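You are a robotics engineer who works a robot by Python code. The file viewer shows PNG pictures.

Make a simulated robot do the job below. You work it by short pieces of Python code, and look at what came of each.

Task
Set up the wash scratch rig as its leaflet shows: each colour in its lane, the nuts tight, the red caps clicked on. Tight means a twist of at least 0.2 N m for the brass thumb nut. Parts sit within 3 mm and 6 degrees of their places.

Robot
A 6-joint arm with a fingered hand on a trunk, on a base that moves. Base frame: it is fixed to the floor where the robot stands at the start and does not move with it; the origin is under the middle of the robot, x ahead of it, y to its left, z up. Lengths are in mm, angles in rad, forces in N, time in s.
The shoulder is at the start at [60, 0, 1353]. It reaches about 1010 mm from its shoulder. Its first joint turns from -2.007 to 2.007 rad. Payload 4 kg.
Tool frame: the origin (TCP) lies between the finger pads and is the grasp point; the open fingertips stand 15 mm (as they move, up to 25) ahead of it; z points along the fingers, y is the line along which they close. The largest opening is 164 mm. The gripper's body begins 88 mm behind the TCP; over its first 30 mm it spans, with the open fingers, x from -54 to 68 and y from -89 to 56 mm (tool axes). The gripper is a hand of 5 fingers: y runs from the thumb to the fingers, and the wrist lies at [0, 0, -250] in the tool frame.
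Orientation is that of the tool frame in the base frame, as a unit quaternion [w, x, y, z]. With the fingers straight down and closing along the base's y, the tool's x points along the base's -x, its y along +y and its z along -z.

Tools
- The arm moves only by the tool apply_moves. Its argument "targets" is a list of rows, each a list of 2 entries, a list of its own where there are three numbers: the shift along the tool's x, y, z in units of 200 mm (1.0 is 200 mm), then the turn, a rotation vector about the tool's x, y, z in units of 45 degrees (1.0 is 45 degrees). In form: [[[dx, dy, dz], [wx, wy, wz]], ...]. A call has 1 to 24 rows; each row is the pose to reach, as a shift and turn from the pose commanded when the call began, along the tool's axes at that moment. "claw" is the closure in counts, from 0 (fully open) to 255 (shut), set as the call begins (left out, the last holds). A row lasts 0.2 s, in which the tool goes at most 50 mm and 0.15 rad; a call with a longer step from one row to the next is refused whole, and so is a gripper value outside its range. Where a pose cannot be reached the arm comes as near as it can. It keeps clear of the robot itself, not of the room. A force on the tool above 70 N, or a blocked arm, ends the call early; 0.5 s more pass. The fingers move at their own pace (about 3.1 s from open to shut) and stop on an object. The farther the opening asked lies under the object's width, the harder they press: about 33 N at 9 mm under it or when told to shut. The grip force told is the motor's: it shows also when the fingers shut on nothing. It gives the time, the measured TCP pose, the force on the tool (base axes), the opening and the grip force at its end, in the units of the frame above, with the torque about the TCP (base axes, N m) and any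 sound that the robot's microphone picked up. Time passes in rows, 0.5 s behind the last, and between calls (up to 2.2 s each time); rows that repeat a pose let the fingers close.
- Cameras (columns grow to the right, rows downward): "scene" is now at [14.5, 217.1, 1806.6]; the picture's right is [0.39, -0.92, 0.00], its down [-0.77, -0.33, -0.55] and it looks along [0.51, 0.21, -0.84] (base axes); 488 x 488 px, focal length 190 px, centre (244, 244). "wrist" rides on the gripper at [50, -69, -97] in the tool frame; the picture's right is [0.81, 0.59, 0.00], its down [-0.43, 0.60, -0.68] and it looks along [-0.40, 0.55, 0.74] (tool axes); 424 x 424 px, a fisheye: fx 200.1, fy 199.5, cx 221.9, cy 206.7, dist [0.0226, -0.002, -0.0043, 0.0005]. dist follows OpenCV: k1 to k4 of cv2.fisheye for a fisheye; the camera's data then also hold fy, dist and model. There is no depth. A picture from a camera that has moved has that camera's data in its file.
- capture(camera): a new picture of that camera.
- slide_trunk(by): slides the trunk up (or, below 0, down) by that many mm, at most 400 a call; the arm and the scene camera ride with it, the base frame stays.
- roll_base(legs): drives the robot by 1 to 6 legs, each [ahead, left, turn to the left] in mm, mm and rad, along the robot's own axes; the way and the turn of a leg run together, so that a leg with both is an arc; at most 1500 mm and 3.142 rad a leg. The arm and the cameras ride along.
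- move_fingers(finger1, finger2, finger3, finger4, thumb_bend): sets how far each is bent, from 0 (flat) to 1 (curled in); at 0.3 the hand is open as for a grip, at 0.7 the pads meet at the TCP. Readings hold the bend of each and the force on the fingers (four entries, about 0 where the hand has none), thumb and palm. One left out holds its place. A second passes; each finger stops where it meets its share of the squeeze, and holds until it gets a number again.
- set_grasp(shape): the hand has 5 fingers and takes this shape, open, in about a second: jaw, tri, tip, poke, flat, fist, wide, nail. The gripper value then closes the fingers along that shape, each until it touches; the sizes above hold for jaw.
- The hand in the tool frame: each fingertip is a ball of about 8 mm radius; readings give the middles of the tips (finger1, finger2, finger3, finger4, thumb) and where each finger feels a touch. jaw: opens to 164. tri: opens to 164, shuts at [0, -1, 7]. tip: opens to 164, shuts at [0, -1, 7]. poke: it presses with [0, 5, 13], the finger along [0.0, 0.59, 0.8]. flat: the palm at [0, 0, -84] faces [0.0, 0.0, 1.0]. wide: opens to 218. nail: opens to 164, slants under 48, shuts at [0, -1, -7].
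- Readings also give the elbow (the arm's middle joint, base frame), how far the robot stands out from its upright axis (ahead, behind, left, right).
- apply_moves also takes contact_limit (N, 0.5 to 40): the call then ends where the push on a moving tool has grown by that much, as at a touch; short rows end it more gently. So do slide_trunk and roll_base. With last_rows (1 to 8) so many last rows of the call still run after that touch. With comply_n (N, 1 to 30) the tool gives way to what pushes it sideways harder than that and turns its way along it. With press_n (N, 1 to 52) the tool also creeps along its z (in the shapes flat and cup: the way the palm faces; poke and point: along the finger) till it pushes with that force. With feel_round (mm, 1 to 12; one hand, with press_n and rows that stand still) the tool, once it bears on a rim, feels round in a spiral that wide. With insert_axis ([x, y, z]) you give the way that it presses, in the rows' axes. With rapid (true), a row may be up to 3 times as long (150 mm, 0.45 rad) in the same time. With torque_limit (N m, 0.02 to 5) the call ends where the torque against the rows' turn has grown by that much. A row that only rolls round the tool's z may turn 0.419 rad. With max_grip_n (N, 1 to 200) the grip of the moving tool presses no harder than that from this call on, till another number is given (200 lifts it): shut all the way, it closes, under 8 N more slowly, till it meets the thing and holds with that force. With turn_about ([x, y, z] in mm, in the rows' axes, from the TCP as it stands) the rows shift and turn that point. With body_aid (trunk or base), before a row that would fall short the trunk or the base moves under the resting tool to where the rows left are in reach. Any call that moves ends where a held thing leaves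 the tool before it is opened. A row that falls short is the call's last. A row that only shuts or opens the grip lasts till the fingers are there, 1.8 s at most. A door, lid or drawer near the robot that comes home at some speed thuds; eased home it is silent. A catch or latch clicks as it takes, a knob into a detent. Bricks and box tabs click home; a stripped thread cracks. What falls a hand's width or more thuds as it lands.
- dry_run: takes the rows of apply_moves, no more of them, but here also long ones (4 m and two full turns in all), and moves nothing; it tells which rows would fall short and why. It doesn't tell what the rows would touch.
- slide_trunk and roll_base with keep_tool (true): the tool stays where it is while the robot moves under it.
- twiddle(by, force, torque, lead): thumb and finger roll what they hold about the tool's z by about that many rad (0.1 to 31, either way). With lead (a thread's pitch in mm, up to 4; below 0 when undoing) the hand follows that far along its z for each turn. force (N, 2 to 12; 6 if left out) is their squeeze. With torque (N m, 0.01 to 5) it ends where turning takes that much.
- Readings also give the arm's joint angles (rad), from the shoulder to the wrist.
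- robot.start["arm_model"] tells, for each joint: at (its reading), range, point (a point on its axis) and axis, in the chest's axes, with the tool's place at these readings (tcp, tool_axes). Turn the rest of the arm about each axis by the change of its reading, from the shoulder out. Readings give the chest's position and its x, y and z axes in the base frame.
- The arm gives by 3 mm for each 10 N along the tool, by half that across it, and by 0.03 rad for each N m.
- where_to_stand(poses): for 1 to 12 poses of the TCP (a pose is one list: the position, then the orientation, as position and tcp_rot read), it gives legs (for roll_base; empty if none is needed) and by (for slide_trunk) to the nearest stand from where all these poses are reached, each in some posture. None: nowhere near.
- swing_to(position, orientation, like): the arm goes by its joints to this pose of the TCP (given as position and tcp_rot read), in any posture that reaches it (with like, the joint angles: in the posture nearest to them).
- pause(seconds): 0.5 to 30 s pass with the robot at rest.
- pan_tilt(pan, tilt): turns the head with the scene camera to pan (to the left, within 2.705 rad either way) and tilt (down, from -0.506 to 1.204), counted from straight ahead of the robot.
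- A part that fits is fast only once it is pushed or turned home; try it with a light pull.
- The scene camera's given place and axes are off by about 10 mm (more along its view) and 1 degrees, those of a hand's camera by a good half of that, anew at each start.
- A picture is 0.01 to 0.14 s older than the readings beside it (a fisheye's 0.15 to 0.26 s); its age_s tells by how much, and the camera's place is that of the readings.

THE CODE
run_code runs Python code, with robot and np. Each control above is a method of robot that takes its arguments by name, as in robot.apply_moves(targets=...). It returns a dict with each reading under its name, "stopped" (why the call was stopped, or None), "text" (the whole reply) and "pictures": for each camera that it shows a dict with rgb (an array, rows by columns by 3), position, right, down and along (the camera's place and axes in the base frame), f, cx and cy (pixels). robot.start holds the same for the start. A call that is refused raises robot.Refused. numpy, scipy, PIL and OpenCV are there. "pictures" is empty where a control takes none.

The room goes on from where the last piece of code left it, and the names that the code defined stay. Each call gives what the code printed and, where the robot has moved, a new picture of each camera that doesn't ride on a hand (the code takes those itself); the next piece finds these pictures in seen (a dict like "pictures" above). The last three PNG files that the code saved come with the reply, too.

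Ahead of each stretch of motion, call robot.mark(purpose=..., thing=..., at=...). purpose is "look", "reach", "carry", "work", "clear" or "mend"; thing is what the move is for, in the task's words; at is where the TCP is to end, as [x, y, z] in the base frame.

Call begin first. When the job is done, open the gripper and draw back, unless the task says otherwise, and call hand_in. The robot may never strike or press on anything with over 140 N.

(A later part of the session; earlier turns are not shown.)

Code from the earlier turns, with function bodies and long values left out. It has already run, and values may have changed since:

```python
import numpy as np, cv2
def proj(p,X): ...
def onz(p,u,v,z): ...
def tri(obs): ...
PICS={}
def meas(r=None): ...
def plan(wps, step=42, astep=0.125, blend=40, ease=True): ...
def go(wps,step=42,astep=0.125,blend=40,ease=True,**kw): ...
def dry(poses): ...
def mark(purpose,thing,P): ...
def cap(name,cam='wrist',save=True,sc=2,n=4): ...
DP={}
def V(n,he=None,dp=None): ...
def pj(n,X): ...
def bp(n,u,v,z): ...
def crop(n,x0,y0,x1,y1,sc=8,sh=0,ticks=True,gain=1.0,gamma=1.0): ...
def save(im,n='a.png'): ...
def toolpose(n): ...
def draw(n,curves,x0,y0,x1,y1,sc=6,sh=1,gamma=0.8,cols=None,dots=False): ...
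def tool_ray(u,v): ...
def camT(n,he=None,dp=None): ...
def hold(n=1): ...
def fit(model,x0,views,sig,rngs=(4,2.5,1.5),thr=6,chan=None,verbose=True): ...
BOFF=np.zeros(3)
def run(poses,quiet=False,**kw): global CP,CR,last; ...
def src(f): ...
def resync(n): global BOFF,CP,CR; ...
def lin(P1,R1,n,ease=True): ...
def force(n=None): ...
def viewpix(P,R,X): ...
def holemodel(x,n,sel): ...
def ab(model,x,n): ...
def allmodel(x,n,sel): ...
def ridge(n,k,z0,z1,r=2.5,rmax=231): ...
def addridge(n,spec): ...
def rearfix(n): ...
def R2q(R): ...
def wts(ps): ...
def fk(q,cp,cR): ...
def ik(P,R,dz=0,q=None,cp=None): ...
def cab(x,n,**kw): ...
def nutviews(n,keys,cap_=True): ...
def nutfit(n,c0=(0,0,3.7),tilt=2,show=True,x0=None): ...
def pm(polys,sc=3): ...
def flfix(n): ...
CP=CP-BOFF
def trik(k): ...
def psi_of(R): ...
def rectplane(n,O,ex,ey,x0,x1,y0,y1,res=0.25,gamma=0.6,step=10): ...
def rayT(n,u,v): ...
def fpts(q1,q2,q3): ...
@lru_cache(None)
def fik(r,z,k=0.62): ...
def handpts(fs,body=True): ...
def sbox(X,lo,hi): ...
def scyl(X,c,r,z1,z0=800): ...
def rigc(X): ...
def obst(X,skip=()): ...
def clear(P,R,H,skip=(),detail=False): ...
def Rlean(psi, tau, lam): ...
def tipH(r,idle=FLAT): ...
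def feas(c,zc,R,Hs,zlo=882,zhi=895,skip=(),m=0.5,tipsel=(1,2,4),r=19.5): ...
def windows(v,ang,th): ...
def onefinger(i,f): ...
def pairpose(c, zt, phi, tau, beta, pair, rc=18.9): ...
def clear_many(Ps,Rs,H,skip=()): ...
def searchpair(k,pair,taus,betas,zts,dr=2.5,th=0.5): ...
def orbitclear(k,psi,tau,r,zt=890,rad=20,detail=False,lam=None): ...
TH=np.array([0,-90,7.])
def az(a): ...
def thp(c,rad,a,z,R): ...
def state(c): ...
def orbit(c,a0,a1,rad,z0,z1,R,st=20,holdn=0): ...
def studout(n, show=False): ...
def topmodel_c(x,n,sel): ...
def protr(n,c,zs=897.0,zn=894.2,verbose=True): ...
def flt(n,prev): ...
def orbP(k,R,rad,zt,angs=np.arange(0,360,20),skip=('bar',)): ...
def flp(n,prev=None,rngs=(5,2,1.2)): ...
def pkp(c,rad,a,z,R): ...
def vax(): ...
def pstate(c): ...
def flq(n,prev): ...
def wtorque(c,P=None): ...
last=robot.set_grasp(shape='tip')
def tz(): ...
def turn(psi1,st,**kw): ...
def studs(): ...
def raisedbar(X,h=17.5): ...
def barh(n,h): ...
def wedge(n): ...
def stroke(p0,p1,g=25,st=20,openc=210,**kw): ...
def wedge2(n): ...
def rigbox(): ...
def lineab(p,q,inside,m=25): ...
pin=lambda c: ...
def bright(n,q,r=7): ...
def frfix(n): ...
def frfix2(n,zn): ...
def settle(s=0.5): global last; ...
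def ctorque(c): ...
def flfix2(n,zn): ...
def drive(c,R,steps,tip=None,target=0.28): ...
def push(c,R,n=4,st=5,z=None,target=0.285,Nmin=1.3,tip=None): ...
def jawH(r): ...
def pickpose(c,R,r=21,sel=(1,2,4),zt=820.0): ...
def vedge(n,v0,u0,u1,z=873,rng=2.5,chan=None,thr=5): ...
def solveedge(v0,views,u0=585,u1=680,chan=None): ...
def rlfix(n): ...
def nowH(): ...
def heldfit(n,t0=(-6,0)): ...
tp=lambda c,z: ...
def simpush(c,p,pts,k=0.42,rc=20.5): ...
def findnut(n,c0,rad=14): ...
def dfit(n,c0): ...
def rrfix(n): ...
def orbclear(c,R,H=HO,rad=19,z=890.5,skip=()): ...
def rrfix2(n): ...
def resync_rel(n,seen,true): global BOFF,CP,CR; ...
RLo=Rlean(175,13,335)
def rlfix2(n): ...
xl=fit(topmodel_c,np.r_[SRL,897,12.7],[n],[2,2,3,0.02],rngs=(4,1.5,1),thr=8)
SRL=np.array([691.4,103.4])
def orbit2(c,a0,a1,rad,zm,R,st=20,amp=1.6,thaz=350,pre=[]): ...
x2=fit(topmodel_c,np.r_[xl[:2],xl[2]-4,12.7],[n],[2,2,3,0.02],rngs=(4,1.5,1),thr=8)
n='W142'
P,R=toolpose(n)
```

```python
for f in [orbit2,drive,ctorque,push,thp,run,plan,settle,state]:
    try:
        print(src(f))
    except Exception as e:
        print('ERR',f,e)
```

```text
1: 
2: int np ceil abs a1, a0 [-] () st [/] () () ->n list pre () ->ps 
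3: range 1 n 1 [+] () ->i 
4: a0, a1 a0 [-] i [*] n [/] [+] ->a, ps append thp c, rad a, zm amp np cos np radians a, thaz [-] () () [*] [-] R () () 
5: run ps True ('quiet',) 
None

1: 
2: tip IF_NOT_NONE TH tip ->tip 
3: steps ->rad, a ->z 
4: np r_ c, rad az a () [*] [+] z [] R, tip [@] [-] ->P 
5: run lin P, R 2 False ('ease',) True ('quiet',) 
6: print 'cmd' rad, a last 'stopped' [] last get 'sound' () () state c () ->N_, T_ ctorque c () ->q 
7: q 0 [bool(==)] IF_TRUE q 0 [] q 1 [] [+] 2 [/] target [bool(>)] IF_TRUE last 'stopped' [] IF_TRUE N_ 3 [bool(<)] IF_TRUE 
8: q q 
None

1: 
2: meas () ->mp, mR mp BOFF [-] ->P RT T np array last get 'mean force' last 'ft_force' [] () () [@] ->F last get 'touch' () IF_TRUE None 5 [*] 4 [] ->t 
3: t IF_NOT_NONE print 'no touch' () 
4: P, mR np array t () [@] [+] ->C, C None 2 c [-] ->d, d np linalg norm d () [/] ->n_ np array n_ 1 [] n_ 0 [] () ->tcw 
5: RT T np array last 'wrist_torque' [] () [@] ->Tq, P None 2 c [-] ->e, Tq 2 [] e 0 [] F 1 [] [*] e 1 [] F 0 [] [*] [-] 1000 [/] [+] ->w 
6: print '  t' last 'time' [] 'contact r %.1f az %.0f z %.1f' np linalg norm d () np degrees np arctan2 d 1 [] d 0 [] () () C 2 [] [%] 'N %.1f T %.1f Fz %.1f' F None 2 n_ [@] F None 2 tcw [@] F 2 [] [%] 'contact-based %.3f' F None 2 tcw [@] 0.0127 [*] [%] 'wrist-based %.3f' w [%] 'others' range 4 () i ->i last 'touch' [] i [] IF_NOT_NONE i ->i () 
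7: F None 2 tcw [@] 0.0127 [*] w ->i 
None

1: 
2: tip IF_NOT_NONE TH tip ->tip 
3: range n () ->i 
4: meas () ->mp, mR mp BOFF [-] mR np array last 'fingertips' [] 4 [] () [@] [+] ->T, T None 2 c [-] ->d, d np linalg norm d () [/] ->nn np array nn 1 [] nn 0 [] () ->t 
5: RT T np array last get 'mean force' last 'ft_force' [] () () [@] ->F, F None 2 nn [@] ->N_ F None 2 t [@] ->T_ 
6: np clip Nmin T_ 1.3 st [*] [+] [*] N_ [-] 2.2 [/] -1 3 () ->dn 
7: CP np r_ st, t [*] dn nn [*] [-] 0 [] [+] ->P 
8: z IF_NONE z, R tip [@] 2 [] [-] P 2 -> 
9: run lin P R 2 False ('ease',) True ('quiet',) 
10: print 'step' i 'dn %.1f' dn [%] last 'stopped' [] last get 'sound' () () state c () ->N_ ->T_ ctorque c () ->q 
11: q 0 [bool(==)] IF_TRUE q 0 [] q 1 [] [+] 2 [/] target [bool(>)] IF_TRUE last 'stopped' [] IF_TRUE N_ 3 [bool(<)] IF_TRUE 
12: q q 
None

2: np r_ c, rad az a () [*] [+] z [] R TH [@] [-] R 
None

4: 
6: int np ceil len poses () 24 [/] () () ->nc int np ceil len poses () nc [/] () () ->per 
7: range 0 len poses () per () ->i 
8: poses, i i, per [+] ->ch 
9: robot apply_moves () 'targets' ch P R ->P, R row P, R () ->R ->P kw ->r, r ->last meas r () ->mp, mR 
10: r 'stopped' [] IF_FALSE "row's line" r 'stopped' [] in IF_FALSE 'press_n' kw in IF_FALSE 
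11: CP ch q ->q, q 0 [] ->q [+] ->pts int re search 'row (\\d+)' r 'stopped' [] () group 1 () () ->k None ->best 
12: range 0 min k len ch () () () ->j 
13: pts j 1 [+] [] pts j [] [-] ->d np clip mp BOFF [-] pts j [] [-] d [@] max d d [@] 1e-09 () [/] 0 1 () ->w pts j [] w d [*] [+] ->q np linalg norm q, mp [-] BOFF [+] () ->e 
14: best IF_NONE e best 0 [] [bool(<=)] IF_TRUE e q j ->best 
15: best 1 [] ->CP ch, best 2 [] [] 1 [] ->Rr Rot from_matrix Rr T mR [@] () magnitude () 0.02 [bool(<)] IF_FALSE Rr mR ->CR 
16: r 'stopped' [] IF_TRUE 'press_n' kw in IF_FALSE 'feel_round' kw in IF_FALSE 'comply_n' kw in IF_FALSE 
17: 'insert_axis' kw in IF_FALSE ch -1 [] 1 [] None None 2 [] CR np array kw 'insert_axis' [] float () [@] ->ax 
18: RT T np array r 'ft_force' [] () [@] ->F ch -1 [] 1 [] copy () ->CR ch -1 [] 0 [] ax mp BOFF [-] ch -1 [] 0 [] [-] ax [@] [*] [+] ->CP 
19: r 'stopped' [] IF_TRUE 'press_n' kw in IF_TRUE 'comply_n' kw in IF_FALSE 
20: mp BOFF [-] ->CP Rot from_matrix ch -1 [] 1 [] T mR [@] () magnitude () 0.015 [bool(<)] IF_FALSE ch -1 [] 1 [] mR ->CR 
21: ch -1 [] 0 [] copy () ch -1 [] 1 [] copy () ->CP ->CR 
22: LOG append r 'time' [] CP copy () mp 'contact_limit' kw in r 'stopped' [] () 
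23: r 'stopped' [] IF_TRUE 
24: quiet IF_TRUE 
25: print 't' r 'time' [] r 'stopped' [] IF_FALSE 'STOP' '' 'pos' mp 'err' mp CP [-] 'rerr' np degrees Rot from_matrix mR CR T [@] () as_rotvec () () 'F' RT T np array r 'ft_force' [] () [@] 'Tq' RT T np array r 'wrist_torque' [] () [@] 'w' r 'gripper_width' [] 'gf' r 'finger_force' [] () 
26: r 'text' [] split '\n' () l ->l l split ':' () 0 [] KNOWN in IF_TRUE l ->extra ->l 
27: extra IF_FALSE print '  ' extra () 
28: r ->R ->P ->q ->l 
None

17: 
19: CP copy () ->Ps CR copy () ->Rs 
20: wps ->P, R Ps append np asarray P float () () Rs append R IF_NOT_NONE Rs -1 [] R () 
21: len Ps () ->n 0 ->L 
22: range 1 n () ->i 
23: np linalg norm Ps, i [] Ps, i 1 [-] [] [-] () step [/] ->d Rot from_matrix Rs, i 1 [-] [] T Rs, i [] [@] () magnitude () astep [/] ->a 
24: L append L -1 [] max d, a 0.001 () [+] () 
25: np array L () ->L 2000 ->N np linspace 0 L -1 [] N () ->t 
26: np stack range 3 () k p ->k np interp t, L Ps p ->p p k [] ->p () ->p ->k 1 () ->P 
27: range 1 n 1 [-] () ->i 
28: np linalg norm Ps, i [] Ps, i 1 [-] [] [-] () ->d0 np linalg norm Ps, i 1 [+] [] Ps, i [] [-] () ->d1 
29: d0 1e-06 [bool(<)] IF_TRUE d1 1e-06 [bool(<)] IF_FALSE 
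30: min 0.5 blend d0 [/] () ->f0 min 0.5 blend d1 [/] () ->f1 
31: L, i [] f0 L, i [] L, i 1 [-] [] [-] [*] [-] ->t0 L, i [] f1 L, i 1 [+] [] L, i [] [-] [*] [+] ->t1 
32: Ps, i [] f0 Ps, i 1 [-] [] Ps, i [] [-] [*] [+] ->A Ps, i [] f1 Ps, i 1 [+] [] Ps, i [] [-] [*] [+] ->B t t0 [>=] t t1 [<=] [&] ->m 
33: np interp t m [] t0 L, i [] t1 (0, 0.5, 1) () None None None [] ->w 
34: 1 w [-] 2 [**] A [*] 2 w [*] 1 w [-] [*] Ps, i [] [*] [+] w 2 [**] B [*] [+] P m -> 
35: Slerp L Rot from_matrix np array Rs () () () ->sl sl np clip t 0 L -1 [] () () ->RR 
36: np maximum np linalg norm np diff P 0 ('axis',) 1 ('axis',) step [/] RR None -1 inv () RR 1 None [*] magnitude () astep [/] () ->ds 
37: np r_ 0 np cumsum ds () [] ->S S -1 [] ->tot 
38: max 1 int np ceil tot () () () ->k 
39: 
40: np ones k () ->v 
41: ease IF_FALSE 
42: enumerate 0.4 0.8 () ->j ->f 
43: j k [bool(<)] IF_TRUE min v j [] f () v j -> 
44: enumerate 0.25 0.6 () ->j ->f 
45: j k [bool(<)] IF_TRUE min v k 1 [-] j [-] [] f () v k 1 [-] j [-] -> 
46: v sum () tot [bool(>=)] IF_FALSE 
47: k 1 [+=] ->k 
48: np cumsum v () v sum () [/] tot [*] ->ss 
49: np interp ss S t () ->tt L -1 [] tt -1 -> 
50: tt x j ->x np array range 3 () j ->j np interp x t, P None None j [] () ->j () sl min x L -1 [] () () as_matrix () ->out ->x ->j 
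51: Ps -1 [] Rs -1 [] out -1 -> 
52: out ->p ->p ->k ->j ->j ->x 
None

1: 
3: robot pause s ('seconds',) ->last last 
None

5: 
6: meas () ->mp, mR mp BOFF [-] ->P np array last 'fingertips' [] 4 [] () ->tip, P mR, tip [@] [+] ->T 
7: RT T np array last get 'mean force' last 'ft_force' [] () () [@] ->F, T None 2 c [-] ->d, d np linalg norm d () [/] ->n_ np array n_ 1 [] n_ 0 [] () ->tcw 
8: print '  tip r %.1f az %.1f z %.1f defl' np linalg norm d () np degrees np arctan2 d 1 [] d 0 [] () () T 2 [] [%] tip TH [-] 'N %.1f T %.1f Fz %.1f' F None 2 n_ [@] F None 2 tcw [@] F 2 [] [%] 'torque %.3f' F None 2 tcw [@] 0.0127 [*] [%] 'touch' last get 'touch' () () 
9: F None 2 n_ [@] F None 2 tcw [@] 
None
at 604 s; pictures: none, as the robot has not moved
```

```python
import inspect
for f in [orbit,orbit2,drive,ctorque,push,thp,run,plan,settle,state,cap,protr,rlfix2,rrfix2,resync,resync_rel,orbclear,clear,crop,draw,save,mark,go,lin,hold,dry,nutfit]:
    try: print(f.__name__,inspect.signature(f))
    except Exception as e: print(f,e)
print(CP,meas()[0],BOFF,TH)
state(SRL)
n=cap('wrist') if False else None
print(sorted(PICS.keys())[-5:] if False else list(PICS.keys())[-5:])
```

```text
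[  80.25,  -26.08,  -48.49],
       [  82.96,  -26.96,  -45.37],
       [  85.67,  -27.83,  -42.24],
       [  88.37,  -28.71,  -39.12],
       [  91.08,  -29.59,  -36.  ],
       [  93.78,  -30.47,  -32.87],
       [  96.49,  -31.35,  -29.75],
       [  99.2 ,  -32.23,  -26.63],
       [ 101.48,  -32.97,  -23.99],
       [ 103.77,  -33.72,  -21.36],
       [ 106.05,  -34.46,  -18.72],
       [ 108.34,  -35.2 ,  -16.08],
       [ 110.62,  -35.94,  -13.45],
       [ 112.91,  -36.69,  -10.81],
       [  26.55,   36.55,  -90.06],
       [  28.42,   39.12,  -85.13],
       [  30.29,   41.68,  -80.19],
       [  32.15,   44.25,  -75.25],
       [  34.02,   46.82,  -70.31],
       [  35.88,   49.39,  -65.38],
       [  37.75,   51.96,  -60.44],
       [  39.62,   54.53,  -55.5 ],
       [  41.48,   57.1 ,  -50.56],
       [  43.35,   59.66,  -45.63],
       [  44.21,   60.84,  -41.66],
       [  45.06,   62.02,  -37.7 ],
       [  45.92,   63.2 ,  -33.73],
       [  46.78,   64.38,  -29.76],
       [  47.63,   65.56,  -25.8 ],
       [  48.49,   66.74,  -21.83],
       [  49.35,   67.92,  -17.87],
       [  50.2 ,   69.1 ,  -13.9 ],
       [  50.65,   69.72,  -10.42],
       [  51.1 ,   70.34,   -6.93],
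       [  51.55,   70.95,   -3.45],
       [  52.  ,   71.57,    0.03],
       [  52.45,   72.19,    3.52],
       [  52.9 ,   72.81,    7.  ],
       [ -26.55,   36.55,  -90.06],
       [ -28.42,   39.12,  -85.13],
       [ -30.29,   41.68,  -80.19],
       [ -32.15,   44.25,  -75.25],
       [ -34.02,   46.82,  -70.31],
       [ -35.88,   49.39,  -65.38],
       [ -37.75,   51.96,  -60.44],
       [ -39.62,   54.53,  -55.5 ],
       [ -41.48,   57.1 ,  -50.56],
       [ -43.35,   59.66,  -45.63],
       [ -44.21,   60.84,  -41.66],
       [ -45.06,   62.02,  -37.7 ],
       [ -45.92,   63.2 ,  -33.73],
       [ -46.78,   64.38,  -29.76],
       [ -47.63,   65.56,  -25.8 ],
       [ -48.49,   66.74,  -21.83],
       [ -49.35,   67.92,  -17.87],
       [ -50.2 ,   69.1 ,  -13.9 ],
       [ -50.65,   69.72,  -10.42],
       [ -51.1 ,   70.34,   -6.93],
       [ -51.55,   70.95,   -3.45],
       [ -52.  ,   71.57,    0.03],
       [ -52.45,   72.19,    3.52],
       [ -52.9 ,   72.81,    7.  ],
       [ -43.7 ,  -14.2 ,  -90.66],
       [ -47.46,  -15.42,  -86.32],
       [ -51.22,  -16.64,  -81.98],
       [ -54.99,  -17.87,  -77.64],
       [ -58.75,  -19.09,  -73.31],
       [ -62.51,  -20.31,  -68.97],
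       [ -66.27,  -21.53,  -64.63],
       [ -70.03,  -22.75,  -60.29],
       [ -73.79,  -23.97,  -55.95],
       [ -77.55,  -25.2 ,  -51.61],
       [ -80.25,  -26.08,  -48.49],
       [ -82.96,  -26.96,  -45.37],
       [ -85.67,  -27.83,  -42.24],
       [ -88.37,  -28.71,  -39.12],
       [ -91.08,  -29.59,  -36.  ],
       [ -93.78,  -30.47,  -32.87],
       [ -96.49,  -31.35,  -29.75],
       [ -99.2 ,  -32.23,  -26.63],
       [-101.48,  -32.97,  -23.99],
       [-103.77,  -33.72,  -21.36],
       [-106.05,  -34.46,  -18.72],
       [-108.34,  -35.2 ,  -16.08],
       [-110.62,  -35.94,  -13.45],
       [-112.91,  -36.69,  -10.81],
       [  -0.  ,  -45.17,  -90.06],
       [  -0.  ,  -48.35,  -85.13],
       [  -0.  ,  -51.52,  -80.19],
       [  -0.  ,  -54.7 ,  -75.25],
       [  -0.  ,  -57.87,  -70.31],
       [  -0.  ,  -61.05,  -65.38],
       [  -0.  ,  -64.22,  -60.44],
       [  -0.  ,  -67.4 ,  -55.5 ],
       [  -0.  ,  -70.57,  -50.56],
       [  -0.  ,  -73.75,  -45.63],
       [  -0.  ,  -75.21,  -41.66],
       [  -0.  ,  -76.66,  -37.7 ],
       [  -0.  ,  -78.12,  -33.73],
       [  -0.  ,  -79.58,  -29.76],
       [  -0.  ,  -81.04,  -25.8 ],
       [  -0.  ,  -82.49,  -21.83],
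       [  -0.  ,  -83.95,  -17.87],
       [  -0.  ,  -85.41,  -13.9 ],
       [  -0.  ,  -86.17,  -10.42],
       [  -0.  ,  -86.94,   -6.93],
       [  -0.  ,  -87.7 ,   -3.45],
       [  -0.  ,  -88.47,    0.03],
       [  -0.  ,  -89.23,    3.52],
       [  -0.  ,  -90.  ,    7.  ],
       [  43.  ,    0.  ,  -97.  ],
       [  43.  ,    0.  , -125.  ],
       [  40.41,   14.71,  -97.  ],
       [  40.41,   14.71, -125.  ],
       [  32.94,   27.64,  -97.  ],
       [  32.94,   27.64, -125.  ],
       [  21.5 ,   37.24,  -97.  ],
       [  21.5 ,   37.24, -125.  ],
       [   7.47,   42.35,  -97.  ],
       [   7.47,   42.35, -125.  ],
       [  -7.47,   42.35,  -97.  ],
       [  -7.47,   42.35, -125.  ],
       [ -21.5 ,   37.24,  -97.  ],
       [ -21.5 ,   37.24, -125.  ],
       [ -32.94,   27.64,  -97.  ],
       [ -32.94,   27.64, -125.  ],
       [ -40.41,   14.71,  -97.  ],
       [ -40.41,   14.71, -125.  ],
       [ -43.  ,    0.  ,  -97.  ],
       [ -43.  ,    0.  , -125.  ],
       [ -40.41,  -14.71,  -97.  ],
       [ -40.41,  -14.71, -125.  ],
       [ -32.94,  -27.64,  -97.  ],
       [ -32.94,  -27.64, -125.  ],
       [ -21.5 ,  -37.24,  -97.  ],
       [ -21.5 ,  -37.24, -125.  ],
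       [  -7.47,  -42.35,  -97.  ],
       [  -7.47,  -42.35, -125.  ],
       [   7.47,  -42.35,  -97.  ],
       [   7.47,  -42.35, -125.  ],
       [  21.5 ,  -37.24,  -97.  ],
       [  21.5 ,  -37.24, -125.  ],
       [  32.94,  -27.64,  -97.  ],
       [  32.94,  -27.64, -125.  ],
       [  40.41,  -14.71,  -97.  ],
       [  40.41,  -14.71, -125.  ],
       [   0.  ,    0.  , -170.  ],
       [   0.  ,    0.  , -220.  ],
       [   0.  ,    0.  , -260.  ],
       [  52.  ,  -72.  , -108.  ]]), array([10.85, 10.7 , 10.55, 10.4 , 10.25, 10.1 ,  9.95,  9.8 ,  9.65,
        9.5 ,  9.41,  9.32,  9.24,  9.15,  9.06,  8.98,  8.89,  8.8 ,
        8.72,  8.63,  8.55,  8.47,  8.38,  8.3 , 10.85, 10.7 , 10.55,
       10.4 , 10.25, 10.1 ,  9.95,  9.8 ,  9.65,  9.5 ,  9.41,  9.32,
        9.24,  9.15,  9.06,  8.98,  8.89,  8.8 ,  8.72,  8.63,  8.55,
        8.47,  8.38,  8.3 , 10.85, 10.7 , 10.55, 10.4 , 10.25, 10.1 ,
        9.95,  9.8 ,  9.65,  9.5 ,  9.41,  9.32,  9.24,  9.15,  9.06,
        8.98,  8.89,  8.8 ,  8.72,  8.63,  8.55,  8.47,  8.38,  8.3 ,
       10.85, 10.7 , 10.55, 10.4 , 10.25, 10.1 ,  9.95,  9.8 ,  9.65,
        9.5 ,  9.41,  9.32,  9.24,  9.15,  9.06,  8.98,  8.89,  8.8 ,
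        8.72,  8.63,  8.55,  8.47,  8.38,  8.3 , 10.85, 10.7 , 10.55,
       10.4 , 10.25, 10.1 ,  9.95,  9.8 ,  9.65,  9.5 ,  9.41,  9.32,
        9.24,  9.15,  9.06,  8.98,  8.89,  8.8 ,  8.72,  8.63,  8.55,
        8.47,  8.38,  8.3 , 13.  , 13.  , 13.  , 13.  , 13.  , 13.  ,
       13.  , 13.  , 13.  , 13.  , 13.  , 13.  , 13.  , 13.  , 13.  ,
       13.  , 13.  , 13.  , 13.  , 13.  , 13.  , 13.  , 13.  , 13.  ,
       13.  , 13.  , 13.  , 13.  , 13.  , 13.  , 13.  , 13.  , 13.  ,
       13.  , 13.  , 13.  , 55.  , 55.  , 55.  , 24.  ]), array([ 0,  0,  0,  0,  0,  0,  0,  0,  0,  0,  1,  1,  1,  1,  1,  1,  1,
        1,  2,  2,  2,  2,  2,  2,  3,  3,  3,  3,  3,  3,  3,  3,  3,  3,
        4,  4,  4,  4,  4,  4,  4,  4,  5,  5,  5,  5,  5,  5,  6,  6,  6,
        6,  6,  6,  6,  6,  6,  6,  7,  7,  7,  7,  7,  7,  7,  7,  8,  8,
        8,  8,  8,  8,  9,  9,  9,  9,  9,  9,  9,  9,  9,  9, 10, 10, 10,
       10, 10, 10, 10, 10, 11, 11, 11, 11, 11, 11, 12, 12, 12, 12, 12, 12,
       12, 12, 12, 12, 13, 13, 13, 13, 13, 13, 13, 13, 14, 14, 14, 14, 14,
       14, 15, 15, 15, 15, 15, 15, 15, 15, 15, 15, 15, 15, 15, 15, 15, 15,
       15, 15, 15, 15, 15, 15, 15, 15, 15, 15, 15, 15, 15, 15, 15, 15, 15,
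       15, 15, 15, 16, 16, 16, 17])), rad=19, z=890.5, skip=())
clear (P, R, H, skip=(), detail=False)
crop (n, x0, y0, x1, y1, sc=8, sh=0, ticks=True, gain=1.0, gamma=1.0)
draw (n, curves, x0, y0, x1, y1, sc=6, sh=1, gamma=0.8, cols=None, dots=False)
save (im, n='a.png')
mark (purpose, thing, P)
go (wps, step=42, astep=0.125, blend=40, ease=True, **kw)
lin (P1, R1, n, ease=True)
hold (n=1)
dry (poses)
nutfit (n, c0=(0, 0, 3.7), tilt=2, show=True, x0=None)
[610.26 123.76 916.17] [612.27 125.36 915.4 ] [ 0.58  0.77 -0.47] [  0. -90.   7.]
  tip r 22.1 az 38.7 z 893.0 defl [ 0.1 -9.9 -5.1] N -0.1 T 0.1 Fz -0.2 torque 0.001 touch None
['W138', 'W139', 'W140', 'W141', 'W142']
at 604 s; pictures: none, as the robot has not moved
```

```python
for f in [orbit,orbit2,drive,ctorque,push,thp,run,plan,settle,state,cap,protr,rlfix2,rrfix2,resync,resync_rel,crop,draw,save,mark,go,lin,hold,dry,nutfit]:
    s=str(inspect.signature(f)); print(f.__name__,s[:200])
settle(); state(SRL); print(last['fingertips'])
n=cap('wrist',save=True) if False else None
```

```text
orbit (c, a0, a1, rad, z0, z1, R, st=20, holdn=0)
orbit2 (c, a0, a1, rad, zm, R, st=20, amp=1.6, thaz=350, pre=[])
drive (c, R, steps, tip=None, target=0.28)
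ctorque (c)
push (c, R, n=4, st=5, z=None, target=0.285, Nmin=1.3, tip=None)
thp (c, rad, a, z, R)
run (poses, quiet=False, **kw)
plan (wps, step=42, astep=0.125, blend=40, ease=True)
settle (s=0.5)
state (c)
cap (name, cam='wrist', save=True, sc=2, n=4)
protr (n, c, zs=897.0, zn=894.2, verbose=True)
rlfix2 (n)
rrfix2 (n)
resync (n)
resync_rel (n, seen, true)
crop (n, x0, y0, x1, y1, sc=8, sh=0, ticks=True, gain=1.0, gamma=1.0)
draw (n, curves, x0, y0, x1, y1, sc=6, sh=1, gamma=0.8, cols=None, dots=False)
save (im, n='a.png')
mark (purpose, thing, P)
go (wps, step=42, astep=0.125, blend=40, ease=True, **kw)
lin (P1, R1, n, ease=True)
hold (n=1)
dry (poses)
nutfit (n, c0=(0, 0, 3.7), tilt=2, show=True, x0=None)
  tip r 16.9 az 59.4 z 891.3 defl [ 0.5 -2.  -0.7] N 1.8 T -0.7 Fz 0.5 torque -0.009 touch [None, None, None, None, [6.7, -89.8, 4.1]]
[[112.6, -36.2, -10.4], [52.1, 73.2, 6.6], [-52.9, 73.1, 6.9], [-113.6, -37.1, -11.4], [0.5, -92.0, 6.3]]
at 605 s; pictures: scene
```

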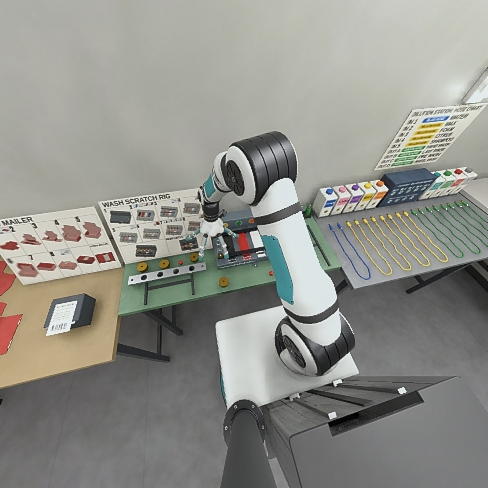

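```python
n='W143'; cap(n,sc=2)
try:
    print(rlfix2(n))
except Exception as e: print('ERR',e)
try:
    print(protr(n,SRL))
except Exception as e: print('ERR',e)
```

```text
['w1', 'bh0', 'w4'] W143 TCP [612.38 125.64 916.72] rot [-0.3  -0.28  0.12] off [2.11 1.88 0.56] sd [0.24 0.15 0.25] edges 83 0.2 {'w1': 0.1, 'bh0': 0.1, 'w4': 0.3}
None
W143 stud [691.56 103.46 897.     1.94] nut top [691.56 103.46 893.02  12.63] protrusion 3.98
(array([691.56, 103.46, 897.  ,   1.94]), array([691.56, 103.46, 893.02,  12.63]))
at 605 s; pictures: W143.png
```

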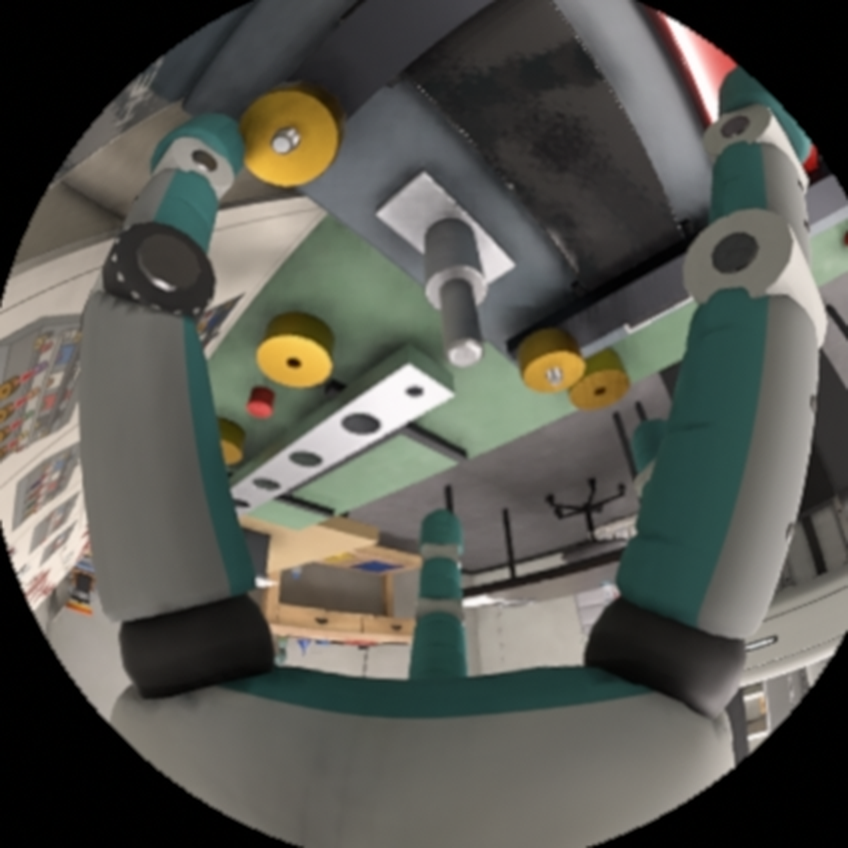

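```python
mark('work','brass thumb nut (rear left)',thp(SRL,15,100,890.6,RLo)[0])
orbit2(SRL,65,100-360,15,890.6,RLo)
print(last['stopped'],last.get('sound'))
state(SRL); ctorque(SRL)
```

```text
None None
  tip r 21.2 az 114.1 z 889.6 defl [-0.4  1.9  1.1] N 8.8 T 6.0 Fz 0.9 torque 0.076 touch [None, None, None, None, [5.9, -91.4, 1.1]]
  t 608.5 contact r 13.1 az 110 z 895.3 N 8.3 T 6.5 Fz 0.9 contact-based 0.083 wrist-based -0.019 others []
at 608 s; pictures: scene
```

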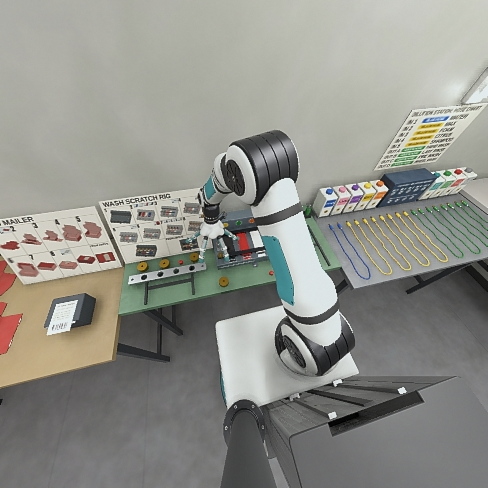

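```python
q=drive(SRL,RLo,[(13.2,83,889.8),(12.5,66,889.6)])
```

```text
cmd 13.2 83 None None
  tip r 21.6 az 113.0 z 888.2 defl [-0.4  1.9  1.1] N 12.2 T 9.0 Fz 2.2 torque 0.114 touch [None, None, None, None, [5.4, -91.2, 0.6]]
  t 609.4 contact r 14.0 az 108 z 894.4 N 11.4 T 10.1 Fz 2.2 contact-based 0.128 wrist-based 0.174 others []
cmd 12.5 66 None None
  tip r 18.5 az 40.2 z 892.2 defl [-0.2 -6.8 -4. ] N 3.8 T -2.8 Fz 0.1 torque -0.036 touch [None, None, None, None, [2.9, -91.9, 3.1]]
  t 610.3 contact r 12.9 az 46 z 892.9 N 3.5 T -3.2 Fz 0.1 contact-based -0.040 wrist-based -0.096 others []
at 610 s; pictures: scene
```

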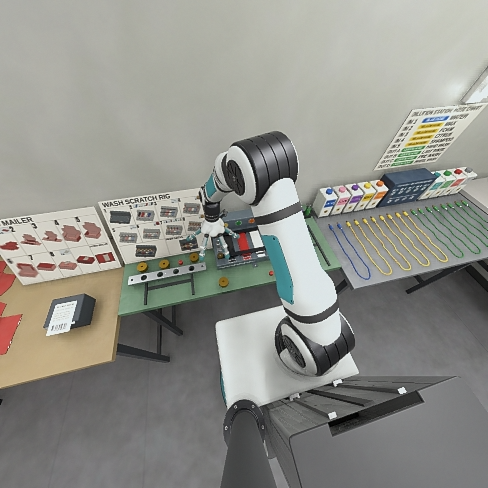

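```python
settle(); state(SRL)
n='W144'; cap(n,sc=2)
rlfix2(n); print(protr(n,SRL))
save(crop(n,40,20,200,150,sc=6,gamma=0.7),'a.png')
save(crop('W143',40,20,200,150,sc=6,gamma=0.7),'b.png')
```

```text
tip r 19.1 az 49.2 z 892.2 defl [-0.8 -2.9 -2.3] N 5.0 T -3.5 Fz 0.0 torque -0.044 touch [None, None, None, None, [4.8, -90.3, 4.4]]
['w1', 'bh0', 'w4'] W144 TCP [614.6  122.57 915.65] rot [-0.33 -0.63  0.18] off [4.38 1.49 0.21] sd [0.24 0.16 0.24] edges 81 0.16 {'w1': 0.1, 'bh0': 0.1, 'w4': 0.4}
W144 stud [691.57 103.5  897.     1.94] nut top [691.56 103.5  892.89  12.65] protrusion 4.11
(array([691.57, 103.5 , 897.  ,   1.94]), array([691.56, 103.5 , 892.89,  12.65]))
at 611 s; pictures: scene, W144.png, a.png, b.png
```

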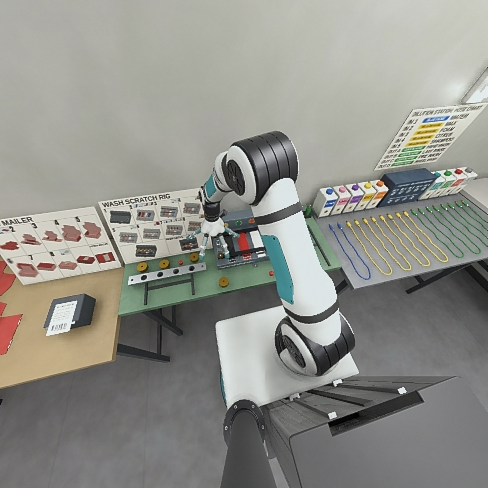

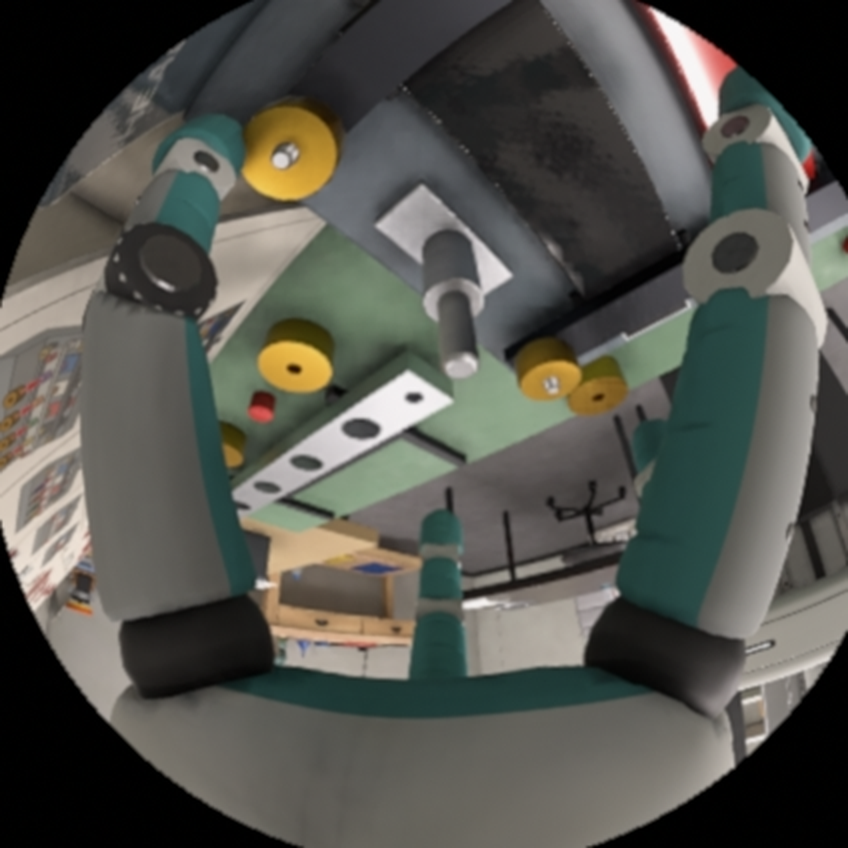

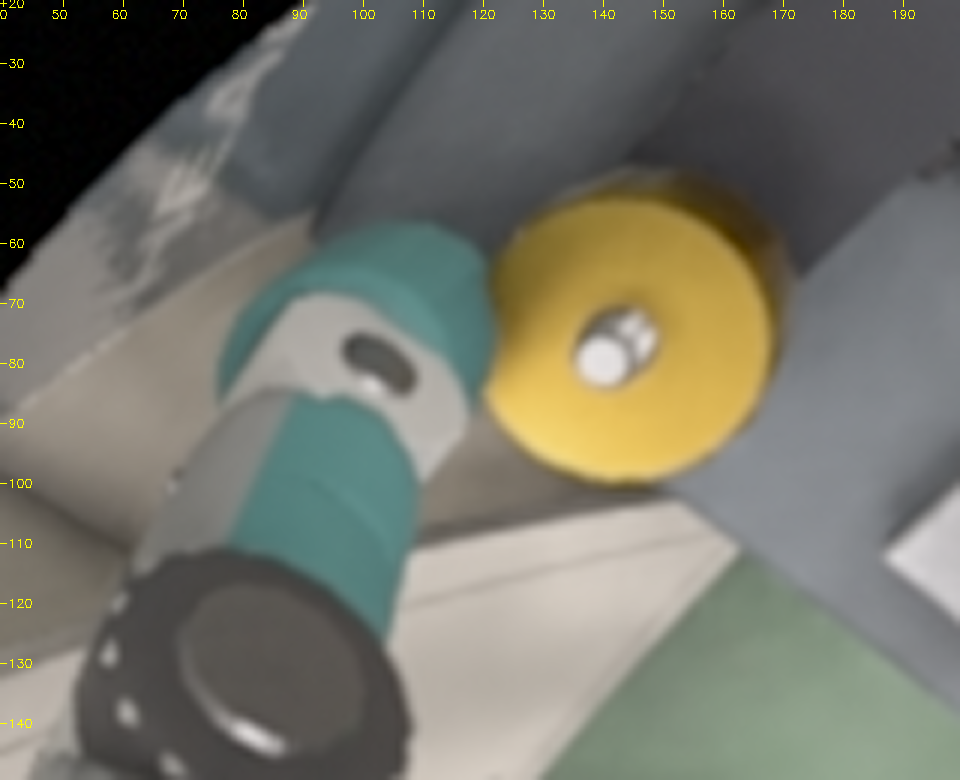

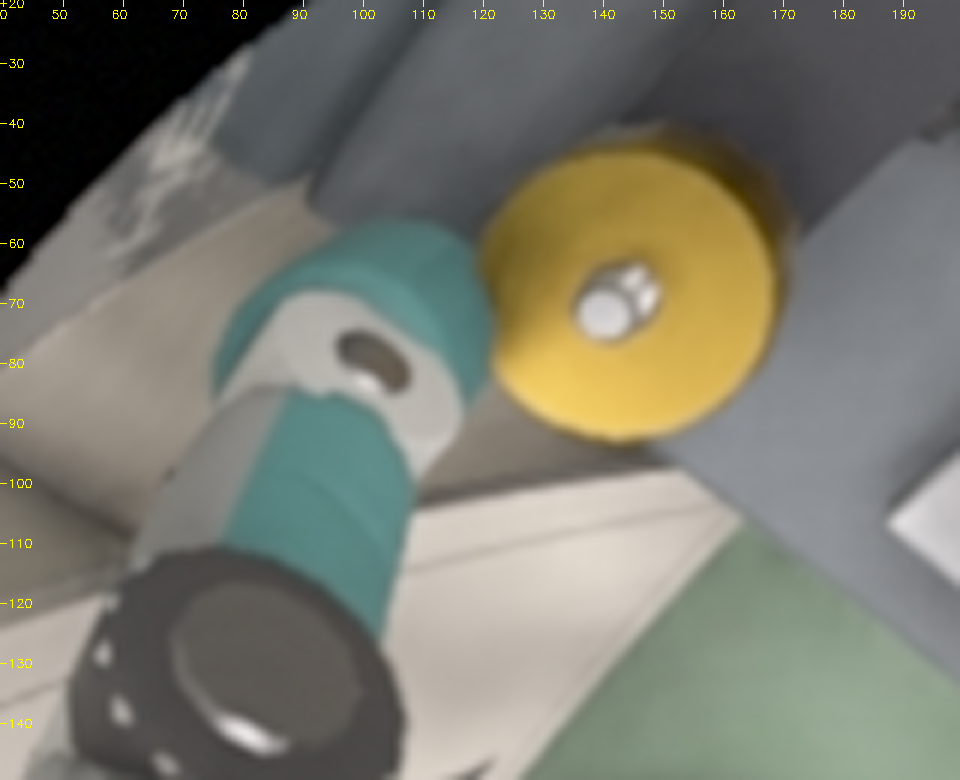

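```python
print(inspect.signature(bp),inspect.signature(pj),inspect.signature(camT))
def bpl(n,px,py):
    a=np.array(bp(n,px,py,900.0)); b=np.array(bp(n,px,py,830.0))
    if len(a)==2: a=np.r_[a,900.]; b=np.r_[b,830.]
    f=lambda p:p[0]-658.3-0.5*(p[2]-822)
    t=f(a)/(f(a)-f(b)); return a+t*(b-a)
for n,pts in [('W144',[(152,103),(130,107),(109,111),(58,126),(42,131)]),('W143',[(152,97),(130,101),(109,105),(58,119),(42,124)])]:
    for p in pts: print(n,p,bpl(n,*p))
save(crop('W144',0,60,170,200,sc=6,gamma=0.7),'a.png')
```

```text
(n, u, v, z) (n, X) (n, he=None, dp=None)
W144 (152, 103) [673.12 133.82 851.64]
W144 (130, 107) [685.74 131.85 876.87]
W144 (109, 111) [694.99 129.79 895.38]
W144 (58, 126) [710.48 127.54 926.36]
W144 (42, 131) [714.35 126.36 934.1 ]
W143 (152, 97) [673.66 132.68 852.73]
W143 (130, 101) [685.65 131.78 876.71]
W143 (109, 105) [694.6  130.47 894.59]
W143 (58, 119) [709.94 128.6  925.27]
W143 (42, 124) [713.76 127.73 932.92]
at 611 s; pictures: a.png
```

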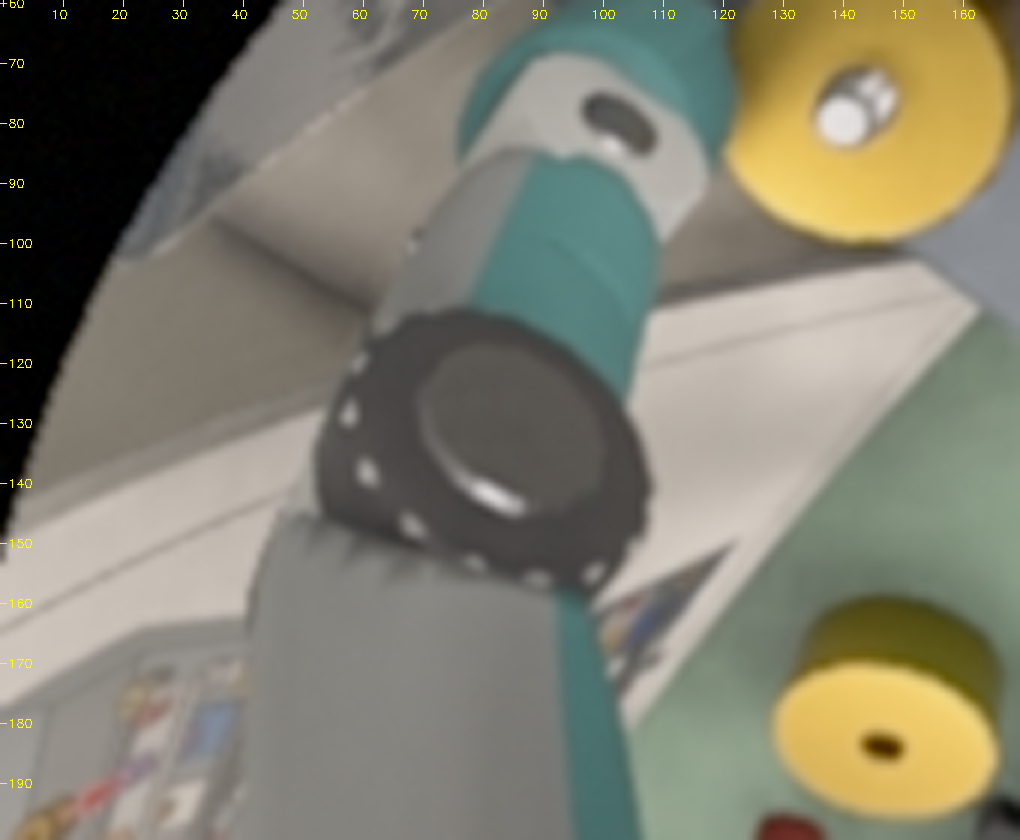

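```python
n='W144'
for p in [(163,111),(140,137),(120,160),(105,179)]: print(p,bp(n,*p,820.0))
C,Rc=None,None
ct=camT(n); print([np.round(np.array(x),2) for x in ct] if isinstance(ct,(tuple,list)) else ct)
def ray(n,px,py):
    a=np.array(bp(n,px,py,900.0)); b=np.array(bp(n,px,py,830.0))
    return a,(b-a)/np.linalg.norm(b-a)
E=[(152,103),(130,107),(109,111),(53,127.5),(25,138),(2,148)]
for v in [128,131,134,137,140,143]:
    out=[]
    for p in E:
        a,d=ray(n,*p); t=(v-a[1])/d[1]; q=a+t*d; out.append(q[[0,2]])
    out=np.array(out); k=np.polyfit(out[:,1]-820,out[:,0],1)
    print(v,k,np.round(out[:,1]))
```

```text
(163, 111) [655.82 150.42 820.  ]
(140, 137) [655.07 190.83 820.  ]
(120, 160) [655.87 235.26 820.  ]
(105, 179) [656.57 280.69 820.  ]
[array([691.58,  59.67, 990.99]), array([[-0.65, -0.4 , -0.64],
       [-0.76,  0.4 ,  0.51],
       [ 0.05,  0.82, -0.57]])]
Traceback (most recent call last):
  File "code309", line 6, in ray
    a=np.array(bp(n,px,py,900.0)); b=np.array(bp(n,px,py,830.0))
               ~~^^^^^^^^^^^^^^^
  File "code12", line 20, in bp
    def bp(n,u,v,z): return RT.T@onz(V(n),u,v,z)
                                     ~^^^
  File "code12", line 17, in V
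    o,M=camT(n,he,dp);p=dict(PICS[n]);o=RT@o;M=RT@M
        ~~~~^^^^^^^^^
  File "code23", line 4, in camT
    p=PICS[n];he=HE if he is None else he
      ~~~~^^^
TypeError: unhashable type: 'dict'
at 611 s; pictures: none, as the robot has not moved
```

```python
import types,dis
def gl(f):
    s=set()
    def rec(c):
        for i in dis.get_instructions(c):
            if i.opname in('LOAD_GLOBAL','LOAD_NAME'): s.add(i.argval)
        for k in c.co_consts:
            if isinstance(k,types.CodeType): rec(k)
    rec(f.__code__); return s
FN={k:v for k,v in list(globals().items()) if isinstance(v,types.FunctionType)}
for nm in ['ray','E','C','Rc','ct','out','bpl','gl','FN','dis']:
    print(nm,[k for k,v in FN.items() if nm in gl(v)])
print(src(onz)); print(src(V)); print(src(pj))
print(sorted(FN))
```

```text
ray ['onz', 'tri', 'seed', 'tool_ray']
E []
C []
Rc []
ct []
out []
bpl []
gl []
FN []
dis ['src', 'gl']

25: 
26: ray p, u v () ->o, d o, d z, o 2 [] [-] [*] d 2 [] [/] [+] 
None

16: 
17: camT n, he dp () ->o, M dict PICS n [] () ->p RT o [@] ->o RT M [@] ->M 
18: o, p 'position' -> M None None 0 [] M None None 1 [] M None None 2 [] p 'right' -> p 'down' -> p 'along' -> p 
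None

19: proj V n () np asarray X float () RT T [@] () 
None
['B2T', 'CF', 'R2q', 'RD', 'Rdown', 'Rlean', 'Rz', 'T2B', 'TV', 'V', 'ab', 'addc', 'addridge', 'allmodel', 'az', 'ba', 'ba2', 'ball', 'barfit', 'barh', 'blob', 'blueness', 'boxcurves', 'boxedges', 'boxmodel', 'bp', 'bpl', 'bridgemodel', 'bright', 'c2', 'cab', 'camT', 'cap', 'cc', 'circ_pts', 'clear', 'clear_many', 'consts', 'corr', 'crop', 'ctorque', 'cyl', 'cylcurves', 'cylparts', 'detect', 'dfit', 'draw', 'drive', 'dry', 'edge_search', 'edots', 'f', 'feas', 'findnut', 'fing', 'fit', 'fk', 'flfix', 'flfix2', 'flp', 'flq', 'flt', 'force', 'fpts', 'frfix', 'frfix2', 'gl', 'go', 'guide_curves', 'hand', 'handpts', 'held2x', 'heldfit', 'hold', 'holemodel', 'ik', 'inh', 'jawH', 'k_', 'lanes_', 'least_squares', 'lin', 'lineab', 'linefit', 'lru_cache', 'manual', 'mark', 'meas', 'nomHE', 'nowH', 'nutfit', 'nutviews', 'o3', 'obst', 'offs', 'onefinger', 'onplane', 'onz', 'orbP', 'orbclear', 'orbit', 'orbit2', 'orbitclear', 'pairpose', 'patch', 'pickpose', 'pin', 'pj', 'pkp', 'plan', 'pm', 'pnp', 'polymask', 'pose6', 'poseR', 'proj', 'projf', 'protr', 'prune', 'psi_of', 'pstate', 'push', 'px', 'q2R', 'quat', 'raisedbar', 'ray', 'rayT', 'rearfix', 'rectfin', 'rectify', 'rectplane', 'refit_pan', 'reg', 'resync', 'resync_rel', 'ridge', 'rigbox', 'rigc', 'rigfix', 'rlfix', 'rlfix2', 'row', 'rrfix', 'rrfix2', 'run', 's1', 'sample', 'save', 'sbox', 'scyl', 'searchpair', 'seed', 'settle', 'sharp', 'show', 'showobs', 'simpush', 'solve1', 'solveE', 'solveedge', 'spl', 'src', 'st', 'state', 'stroke', 'studout', 'studs', 'thp', 'tipH', 'tips', 'tool_for', 'tool_ray', 'toolpose', 'topfit', 'topmodel', 'topmodel_c', 'topview', 'tp', 'tri', 'triT', 'trik', 'turn', 'tz', 'upd_lanes', 'vax', 'vdetect', 'vedge', 'viewpix', 'vobs', 'wedge',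 'wedge2', 'windows', 'wtorque', 'wts', 'ww', 'x2held']
at 611 s; pictures: none, as the robot has not moved
```

```python
print(src(proj)); print(src(tool_ray)); print(src(tri)); print(src(rayT))
print({k:(v if k not in('rgb','mask') and np.size(v)<20 else '...') for k,v in PICS['W144'].items()})
```

```text
16: 
17: np asarray X float () np array p 'position' [] () [-] ->X 
18: X np array p 'right' [] () [@] ->x, X np array p 'down' [] () [@] ->y, X np array p 'along' [] () [@] ->z 
19: p get 'model' () 'fisheye' [bool(==)] IF_FALSE 
20: np hypot x, y () ->r np arctan2 r, z () ->t, p 'dist' [] ->k 
21: t 1 k 0 [] t 2 [**] [*] [+] k 1 [] t 4 [**] [*] [+] k 2 [] t 6 [**] [*] [+] k 3 [] t 8 [**] [*] [+] [*] ->td 
22: td np maximum r 1e-09 () [/] ->s 
23: np stack p 'cx' [] p 'f' [] x [*] s [*] [+] p 'cy' [] p 'fy' [] y [*] s [*] [+] -1 () 
24: np stack p 'cx' [] p 'f' [] x [*] z [/] [+] p 'cy' [] p 'f' [] y [*] z [/] [+] -1 () 
None

2: 
3: dict PICS 'W5' [] () ->p M0 Rot from_rotvec HE 3 None () as_matrix () [@] ->Mc T0 M0 HE None 3 [@] [+] p 'position' -> Mc T p 'right' -> p 'down' -> p 'along' -> 
4: ray p, u v () 
None

27: 
28: np zeros (3, 3) () ->A np zeros 3 () ->b ->rs 
29: obs ->p, u ->v 
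30: ray p, u v () ->o, d np eye 3 () np outer d, d () [-] ->M, A M [+=] ->A, b M, o [@] [+=] ->b, rs append o, M () 
31: np linalg solve A, b () ->X 
32: X, rs o M ->o, M round float np linalg norm M, X o [-] [@] () () 1 () ->M ->o ->M ->o 
None

6: 
7: camT n () ->o, M o bp n, u v 800.0 () o [-] np linalg norm bp n, u v 800.0 () o [-] () [/] 
None
Traceback (most recent call last):
  File "code311", line 2, in <module>
    print({k:(v if k not in('rgb','mask') and np.size(v)<20 else '...') for k,v in PICS['W144'].items()})
                                              ~~~~~~~^^^
ValueError: setting an array element with a sequence. The requested array has an inhomogeneous shape after 2 dimensions. The detected shape was (2, 3) + inhomogeneous part.
at 611 s; pictures: none, as the robot has not moved
```

```python
def ray(p,u,v):
    o=np.array(p['position'],float)
    if p.get('model')=='fisheye':
        x=(u-p['cx'])/p['f']; y=(v-p['cy'])/p['fy']; td=np.hypot(x,y); k=p['dist']; t=td
        for _ in range(20):
            g=t*(1+k[0]*t**2+k[1]*t**4+k[2]*t**6+k[3]*t**8)-td
            dg=1+3*k[0]*t**2+5*k[1]*t**4+7*k[2]*t**6+9*k[3]*t**8
            t=t-g/dg
        s=np.sin(t)/max(td,1e-9); d=np.array([x*s,y*s,np.cos(t)])
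    else:
        d=np.array([(u-p['cx'])/p['f'],(v-p['cy'])/p['f'],1.0]); d/=np.linalg.norm(d)
    D=d[0]*np.array(p['right'])+d[1]*np.array(p['down'])+d[2]*np.array(p['along'])
    return o,D/np.linalg.norm(D)
n='W144'
print(bp(n,163,111,820.0),bp(n,105,179,820.0),pj(n,bp(n,105,179,820.0)))
EE=[(152,103),(130,107),(109,111),(53,127.5),(25,138),(2,148)]
for v_ in [128,131,134,137,140,143]:
    o_=[]
    for p_ in EE:
        a_,d_=rayT(n,*p_); t_=(v_-a_[1])/d_[1]; o_.append((a_+t_*d_)[[0,2]])
    o_=np.array(o_); kk=np.polyfit(o_[:,1]-820,o_[:,0],1)
    print(v_,kk,np.round(o_[:,1]))
```

```text
[655.82 150.42 820.  ] [656.57 280.69 820.  ] [105. 179.]
128 [  0.58 649.96] [863. 883. 898. 928. 940. 949.]
131 [  0.58 652.46] [857. 878. 894. 925. 938. 947.]
134 [  0.58 654.95] [851. 873. 890. 923. 935. 945.]
137 [  0.58 657.45] [846. 869. 886. 920. 933. 943.]
140 [  0.58 659.94] [840. 864. 881. 917. 931. 941.]
143 [  0.58 662.44] [834. 859. 877. 914. 929. 940.]
at 611 s; pictures: none, as the robot has not moved
```

```python
mark('work','brass thumb nut (rear left)',thp(SRL,12,50,889.6,RLo)[0])
ps=[thp(SRL,19,56,890.3,RLo),thp(SRL,21,62,890.3,RLo),thp(SRL,21,73,890.2,RLo),thp(SRL,20.5,83,890,RLo),thp(SRL,17.5,80,889.8,RLo),thp(SRL,15,73,889.6,RLo)]
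run(ps,quiet=True); state(SRL); ctorque(SRL)
```

```text
tip r 20.1 az 88.9 z 889.5 defl [-0.3  2.6  0.4] N 6.4 T 3.0 Fz -0.2 torque 0.038 touch [None, None, None, None, [6.2, -87.8, 3.2]]
  t 612.5 contact r 13.3 az 85 z 893.0 N 6.2 T 3.4 Fz -0.2 contact-based 0.044 wrist-based 0.100 others []
at 612 s; pictures: scene
```

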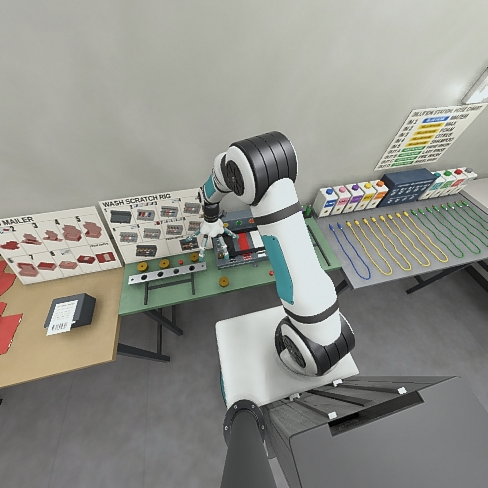

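```python
def pstep(c,R,dn,dt,z=None):
    mp,mR=meas(); Tt=mp-BOFF+mR@np.array(last['fingertips'][4]); d=Tt[:2]-c; nn=d/np.linalg.norm(d); t=np.array([nn[1],-nn[0]])
    P=CP+np.r_[dt*t-dn*nn,0]
    if z is not None: P[2]=z-(R@TH)[2]
    run(lin(P,R,2,ease=False),quiet=True)
    print('step',dn,dt,last['stopped'],last.get('sound')); N_,T_=state(c); q=ctorque(c); return N_,T_,q
r1=pstep(SRL,RLo,4.5,3.0)
if r1[0]>8: r1=pstep(SRL,RLo,4.0,3.0)
```

```text
step 4.5 3.0 None None
  tip r 18.5 az 80.2 z 889.0 defl [-0.3  2.6  0.4] N 10.8 T 6.6 Fz 1.4 torque 0.083 touch [None, None, None, None, [4.7, -87.7, 2.7]]
  t 613.2 contact r 13.4 az 72 z 893.1 N 9.8 T 8.0 Fz 1.4 contact-based 0.102 wrist-based 0.105 others []
step 4.0 3.0 None None
  tip r 18.9 az 20.1 z 890.9 defl [-0.2 -5.9 -2.7] N 4.2 T 1.1 Fz 0.9 torque 0.014 touch [None, None, None, None, [3.2, -90.8, 2.6]]
  t 614.1 contact r 13.3 az 15 z 893.4 N 4.0 T 1.5 Fz 0.9 contact-based 0.019 wrist-based 0.042 others []
at 614 s; pictures: scene
```

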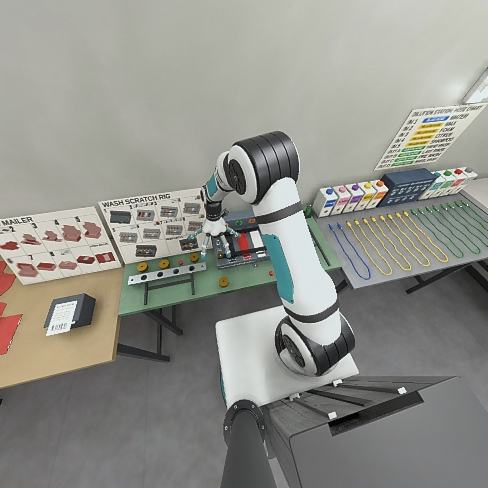

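```python
n='W145'; cap(n,sc=2,save=False)
rlfix2(n); print(protr(n,SRL)); print(CP)
save(crop(n,40,20,200,150,sc=6,gamma=0.7),'a.png')
```

```text
['w1', 'bh0', 'w4'] W145 TCP [616.05 116.11 915.3 ] rot [-0.22 -0.29  0.38] off [ 1.34  1.11 -0.15] sd [0.24 0.18 0.26] edges 80 0.21 {'w1': 0.2, 'bh0': 0.1, 'w4': 0.2}
W145 stud [691.76 103.3  897.     1.99] nut top [691.76 103.3  892.88  12.73] protrusion 4.12
(array([691.76, 103.3 , 897.  ,   1.99]), array([691.76, 103.3 , 892.88,  12.73]))
[614.71 115.   915.45]
at 614 s; pictures: a.png
```

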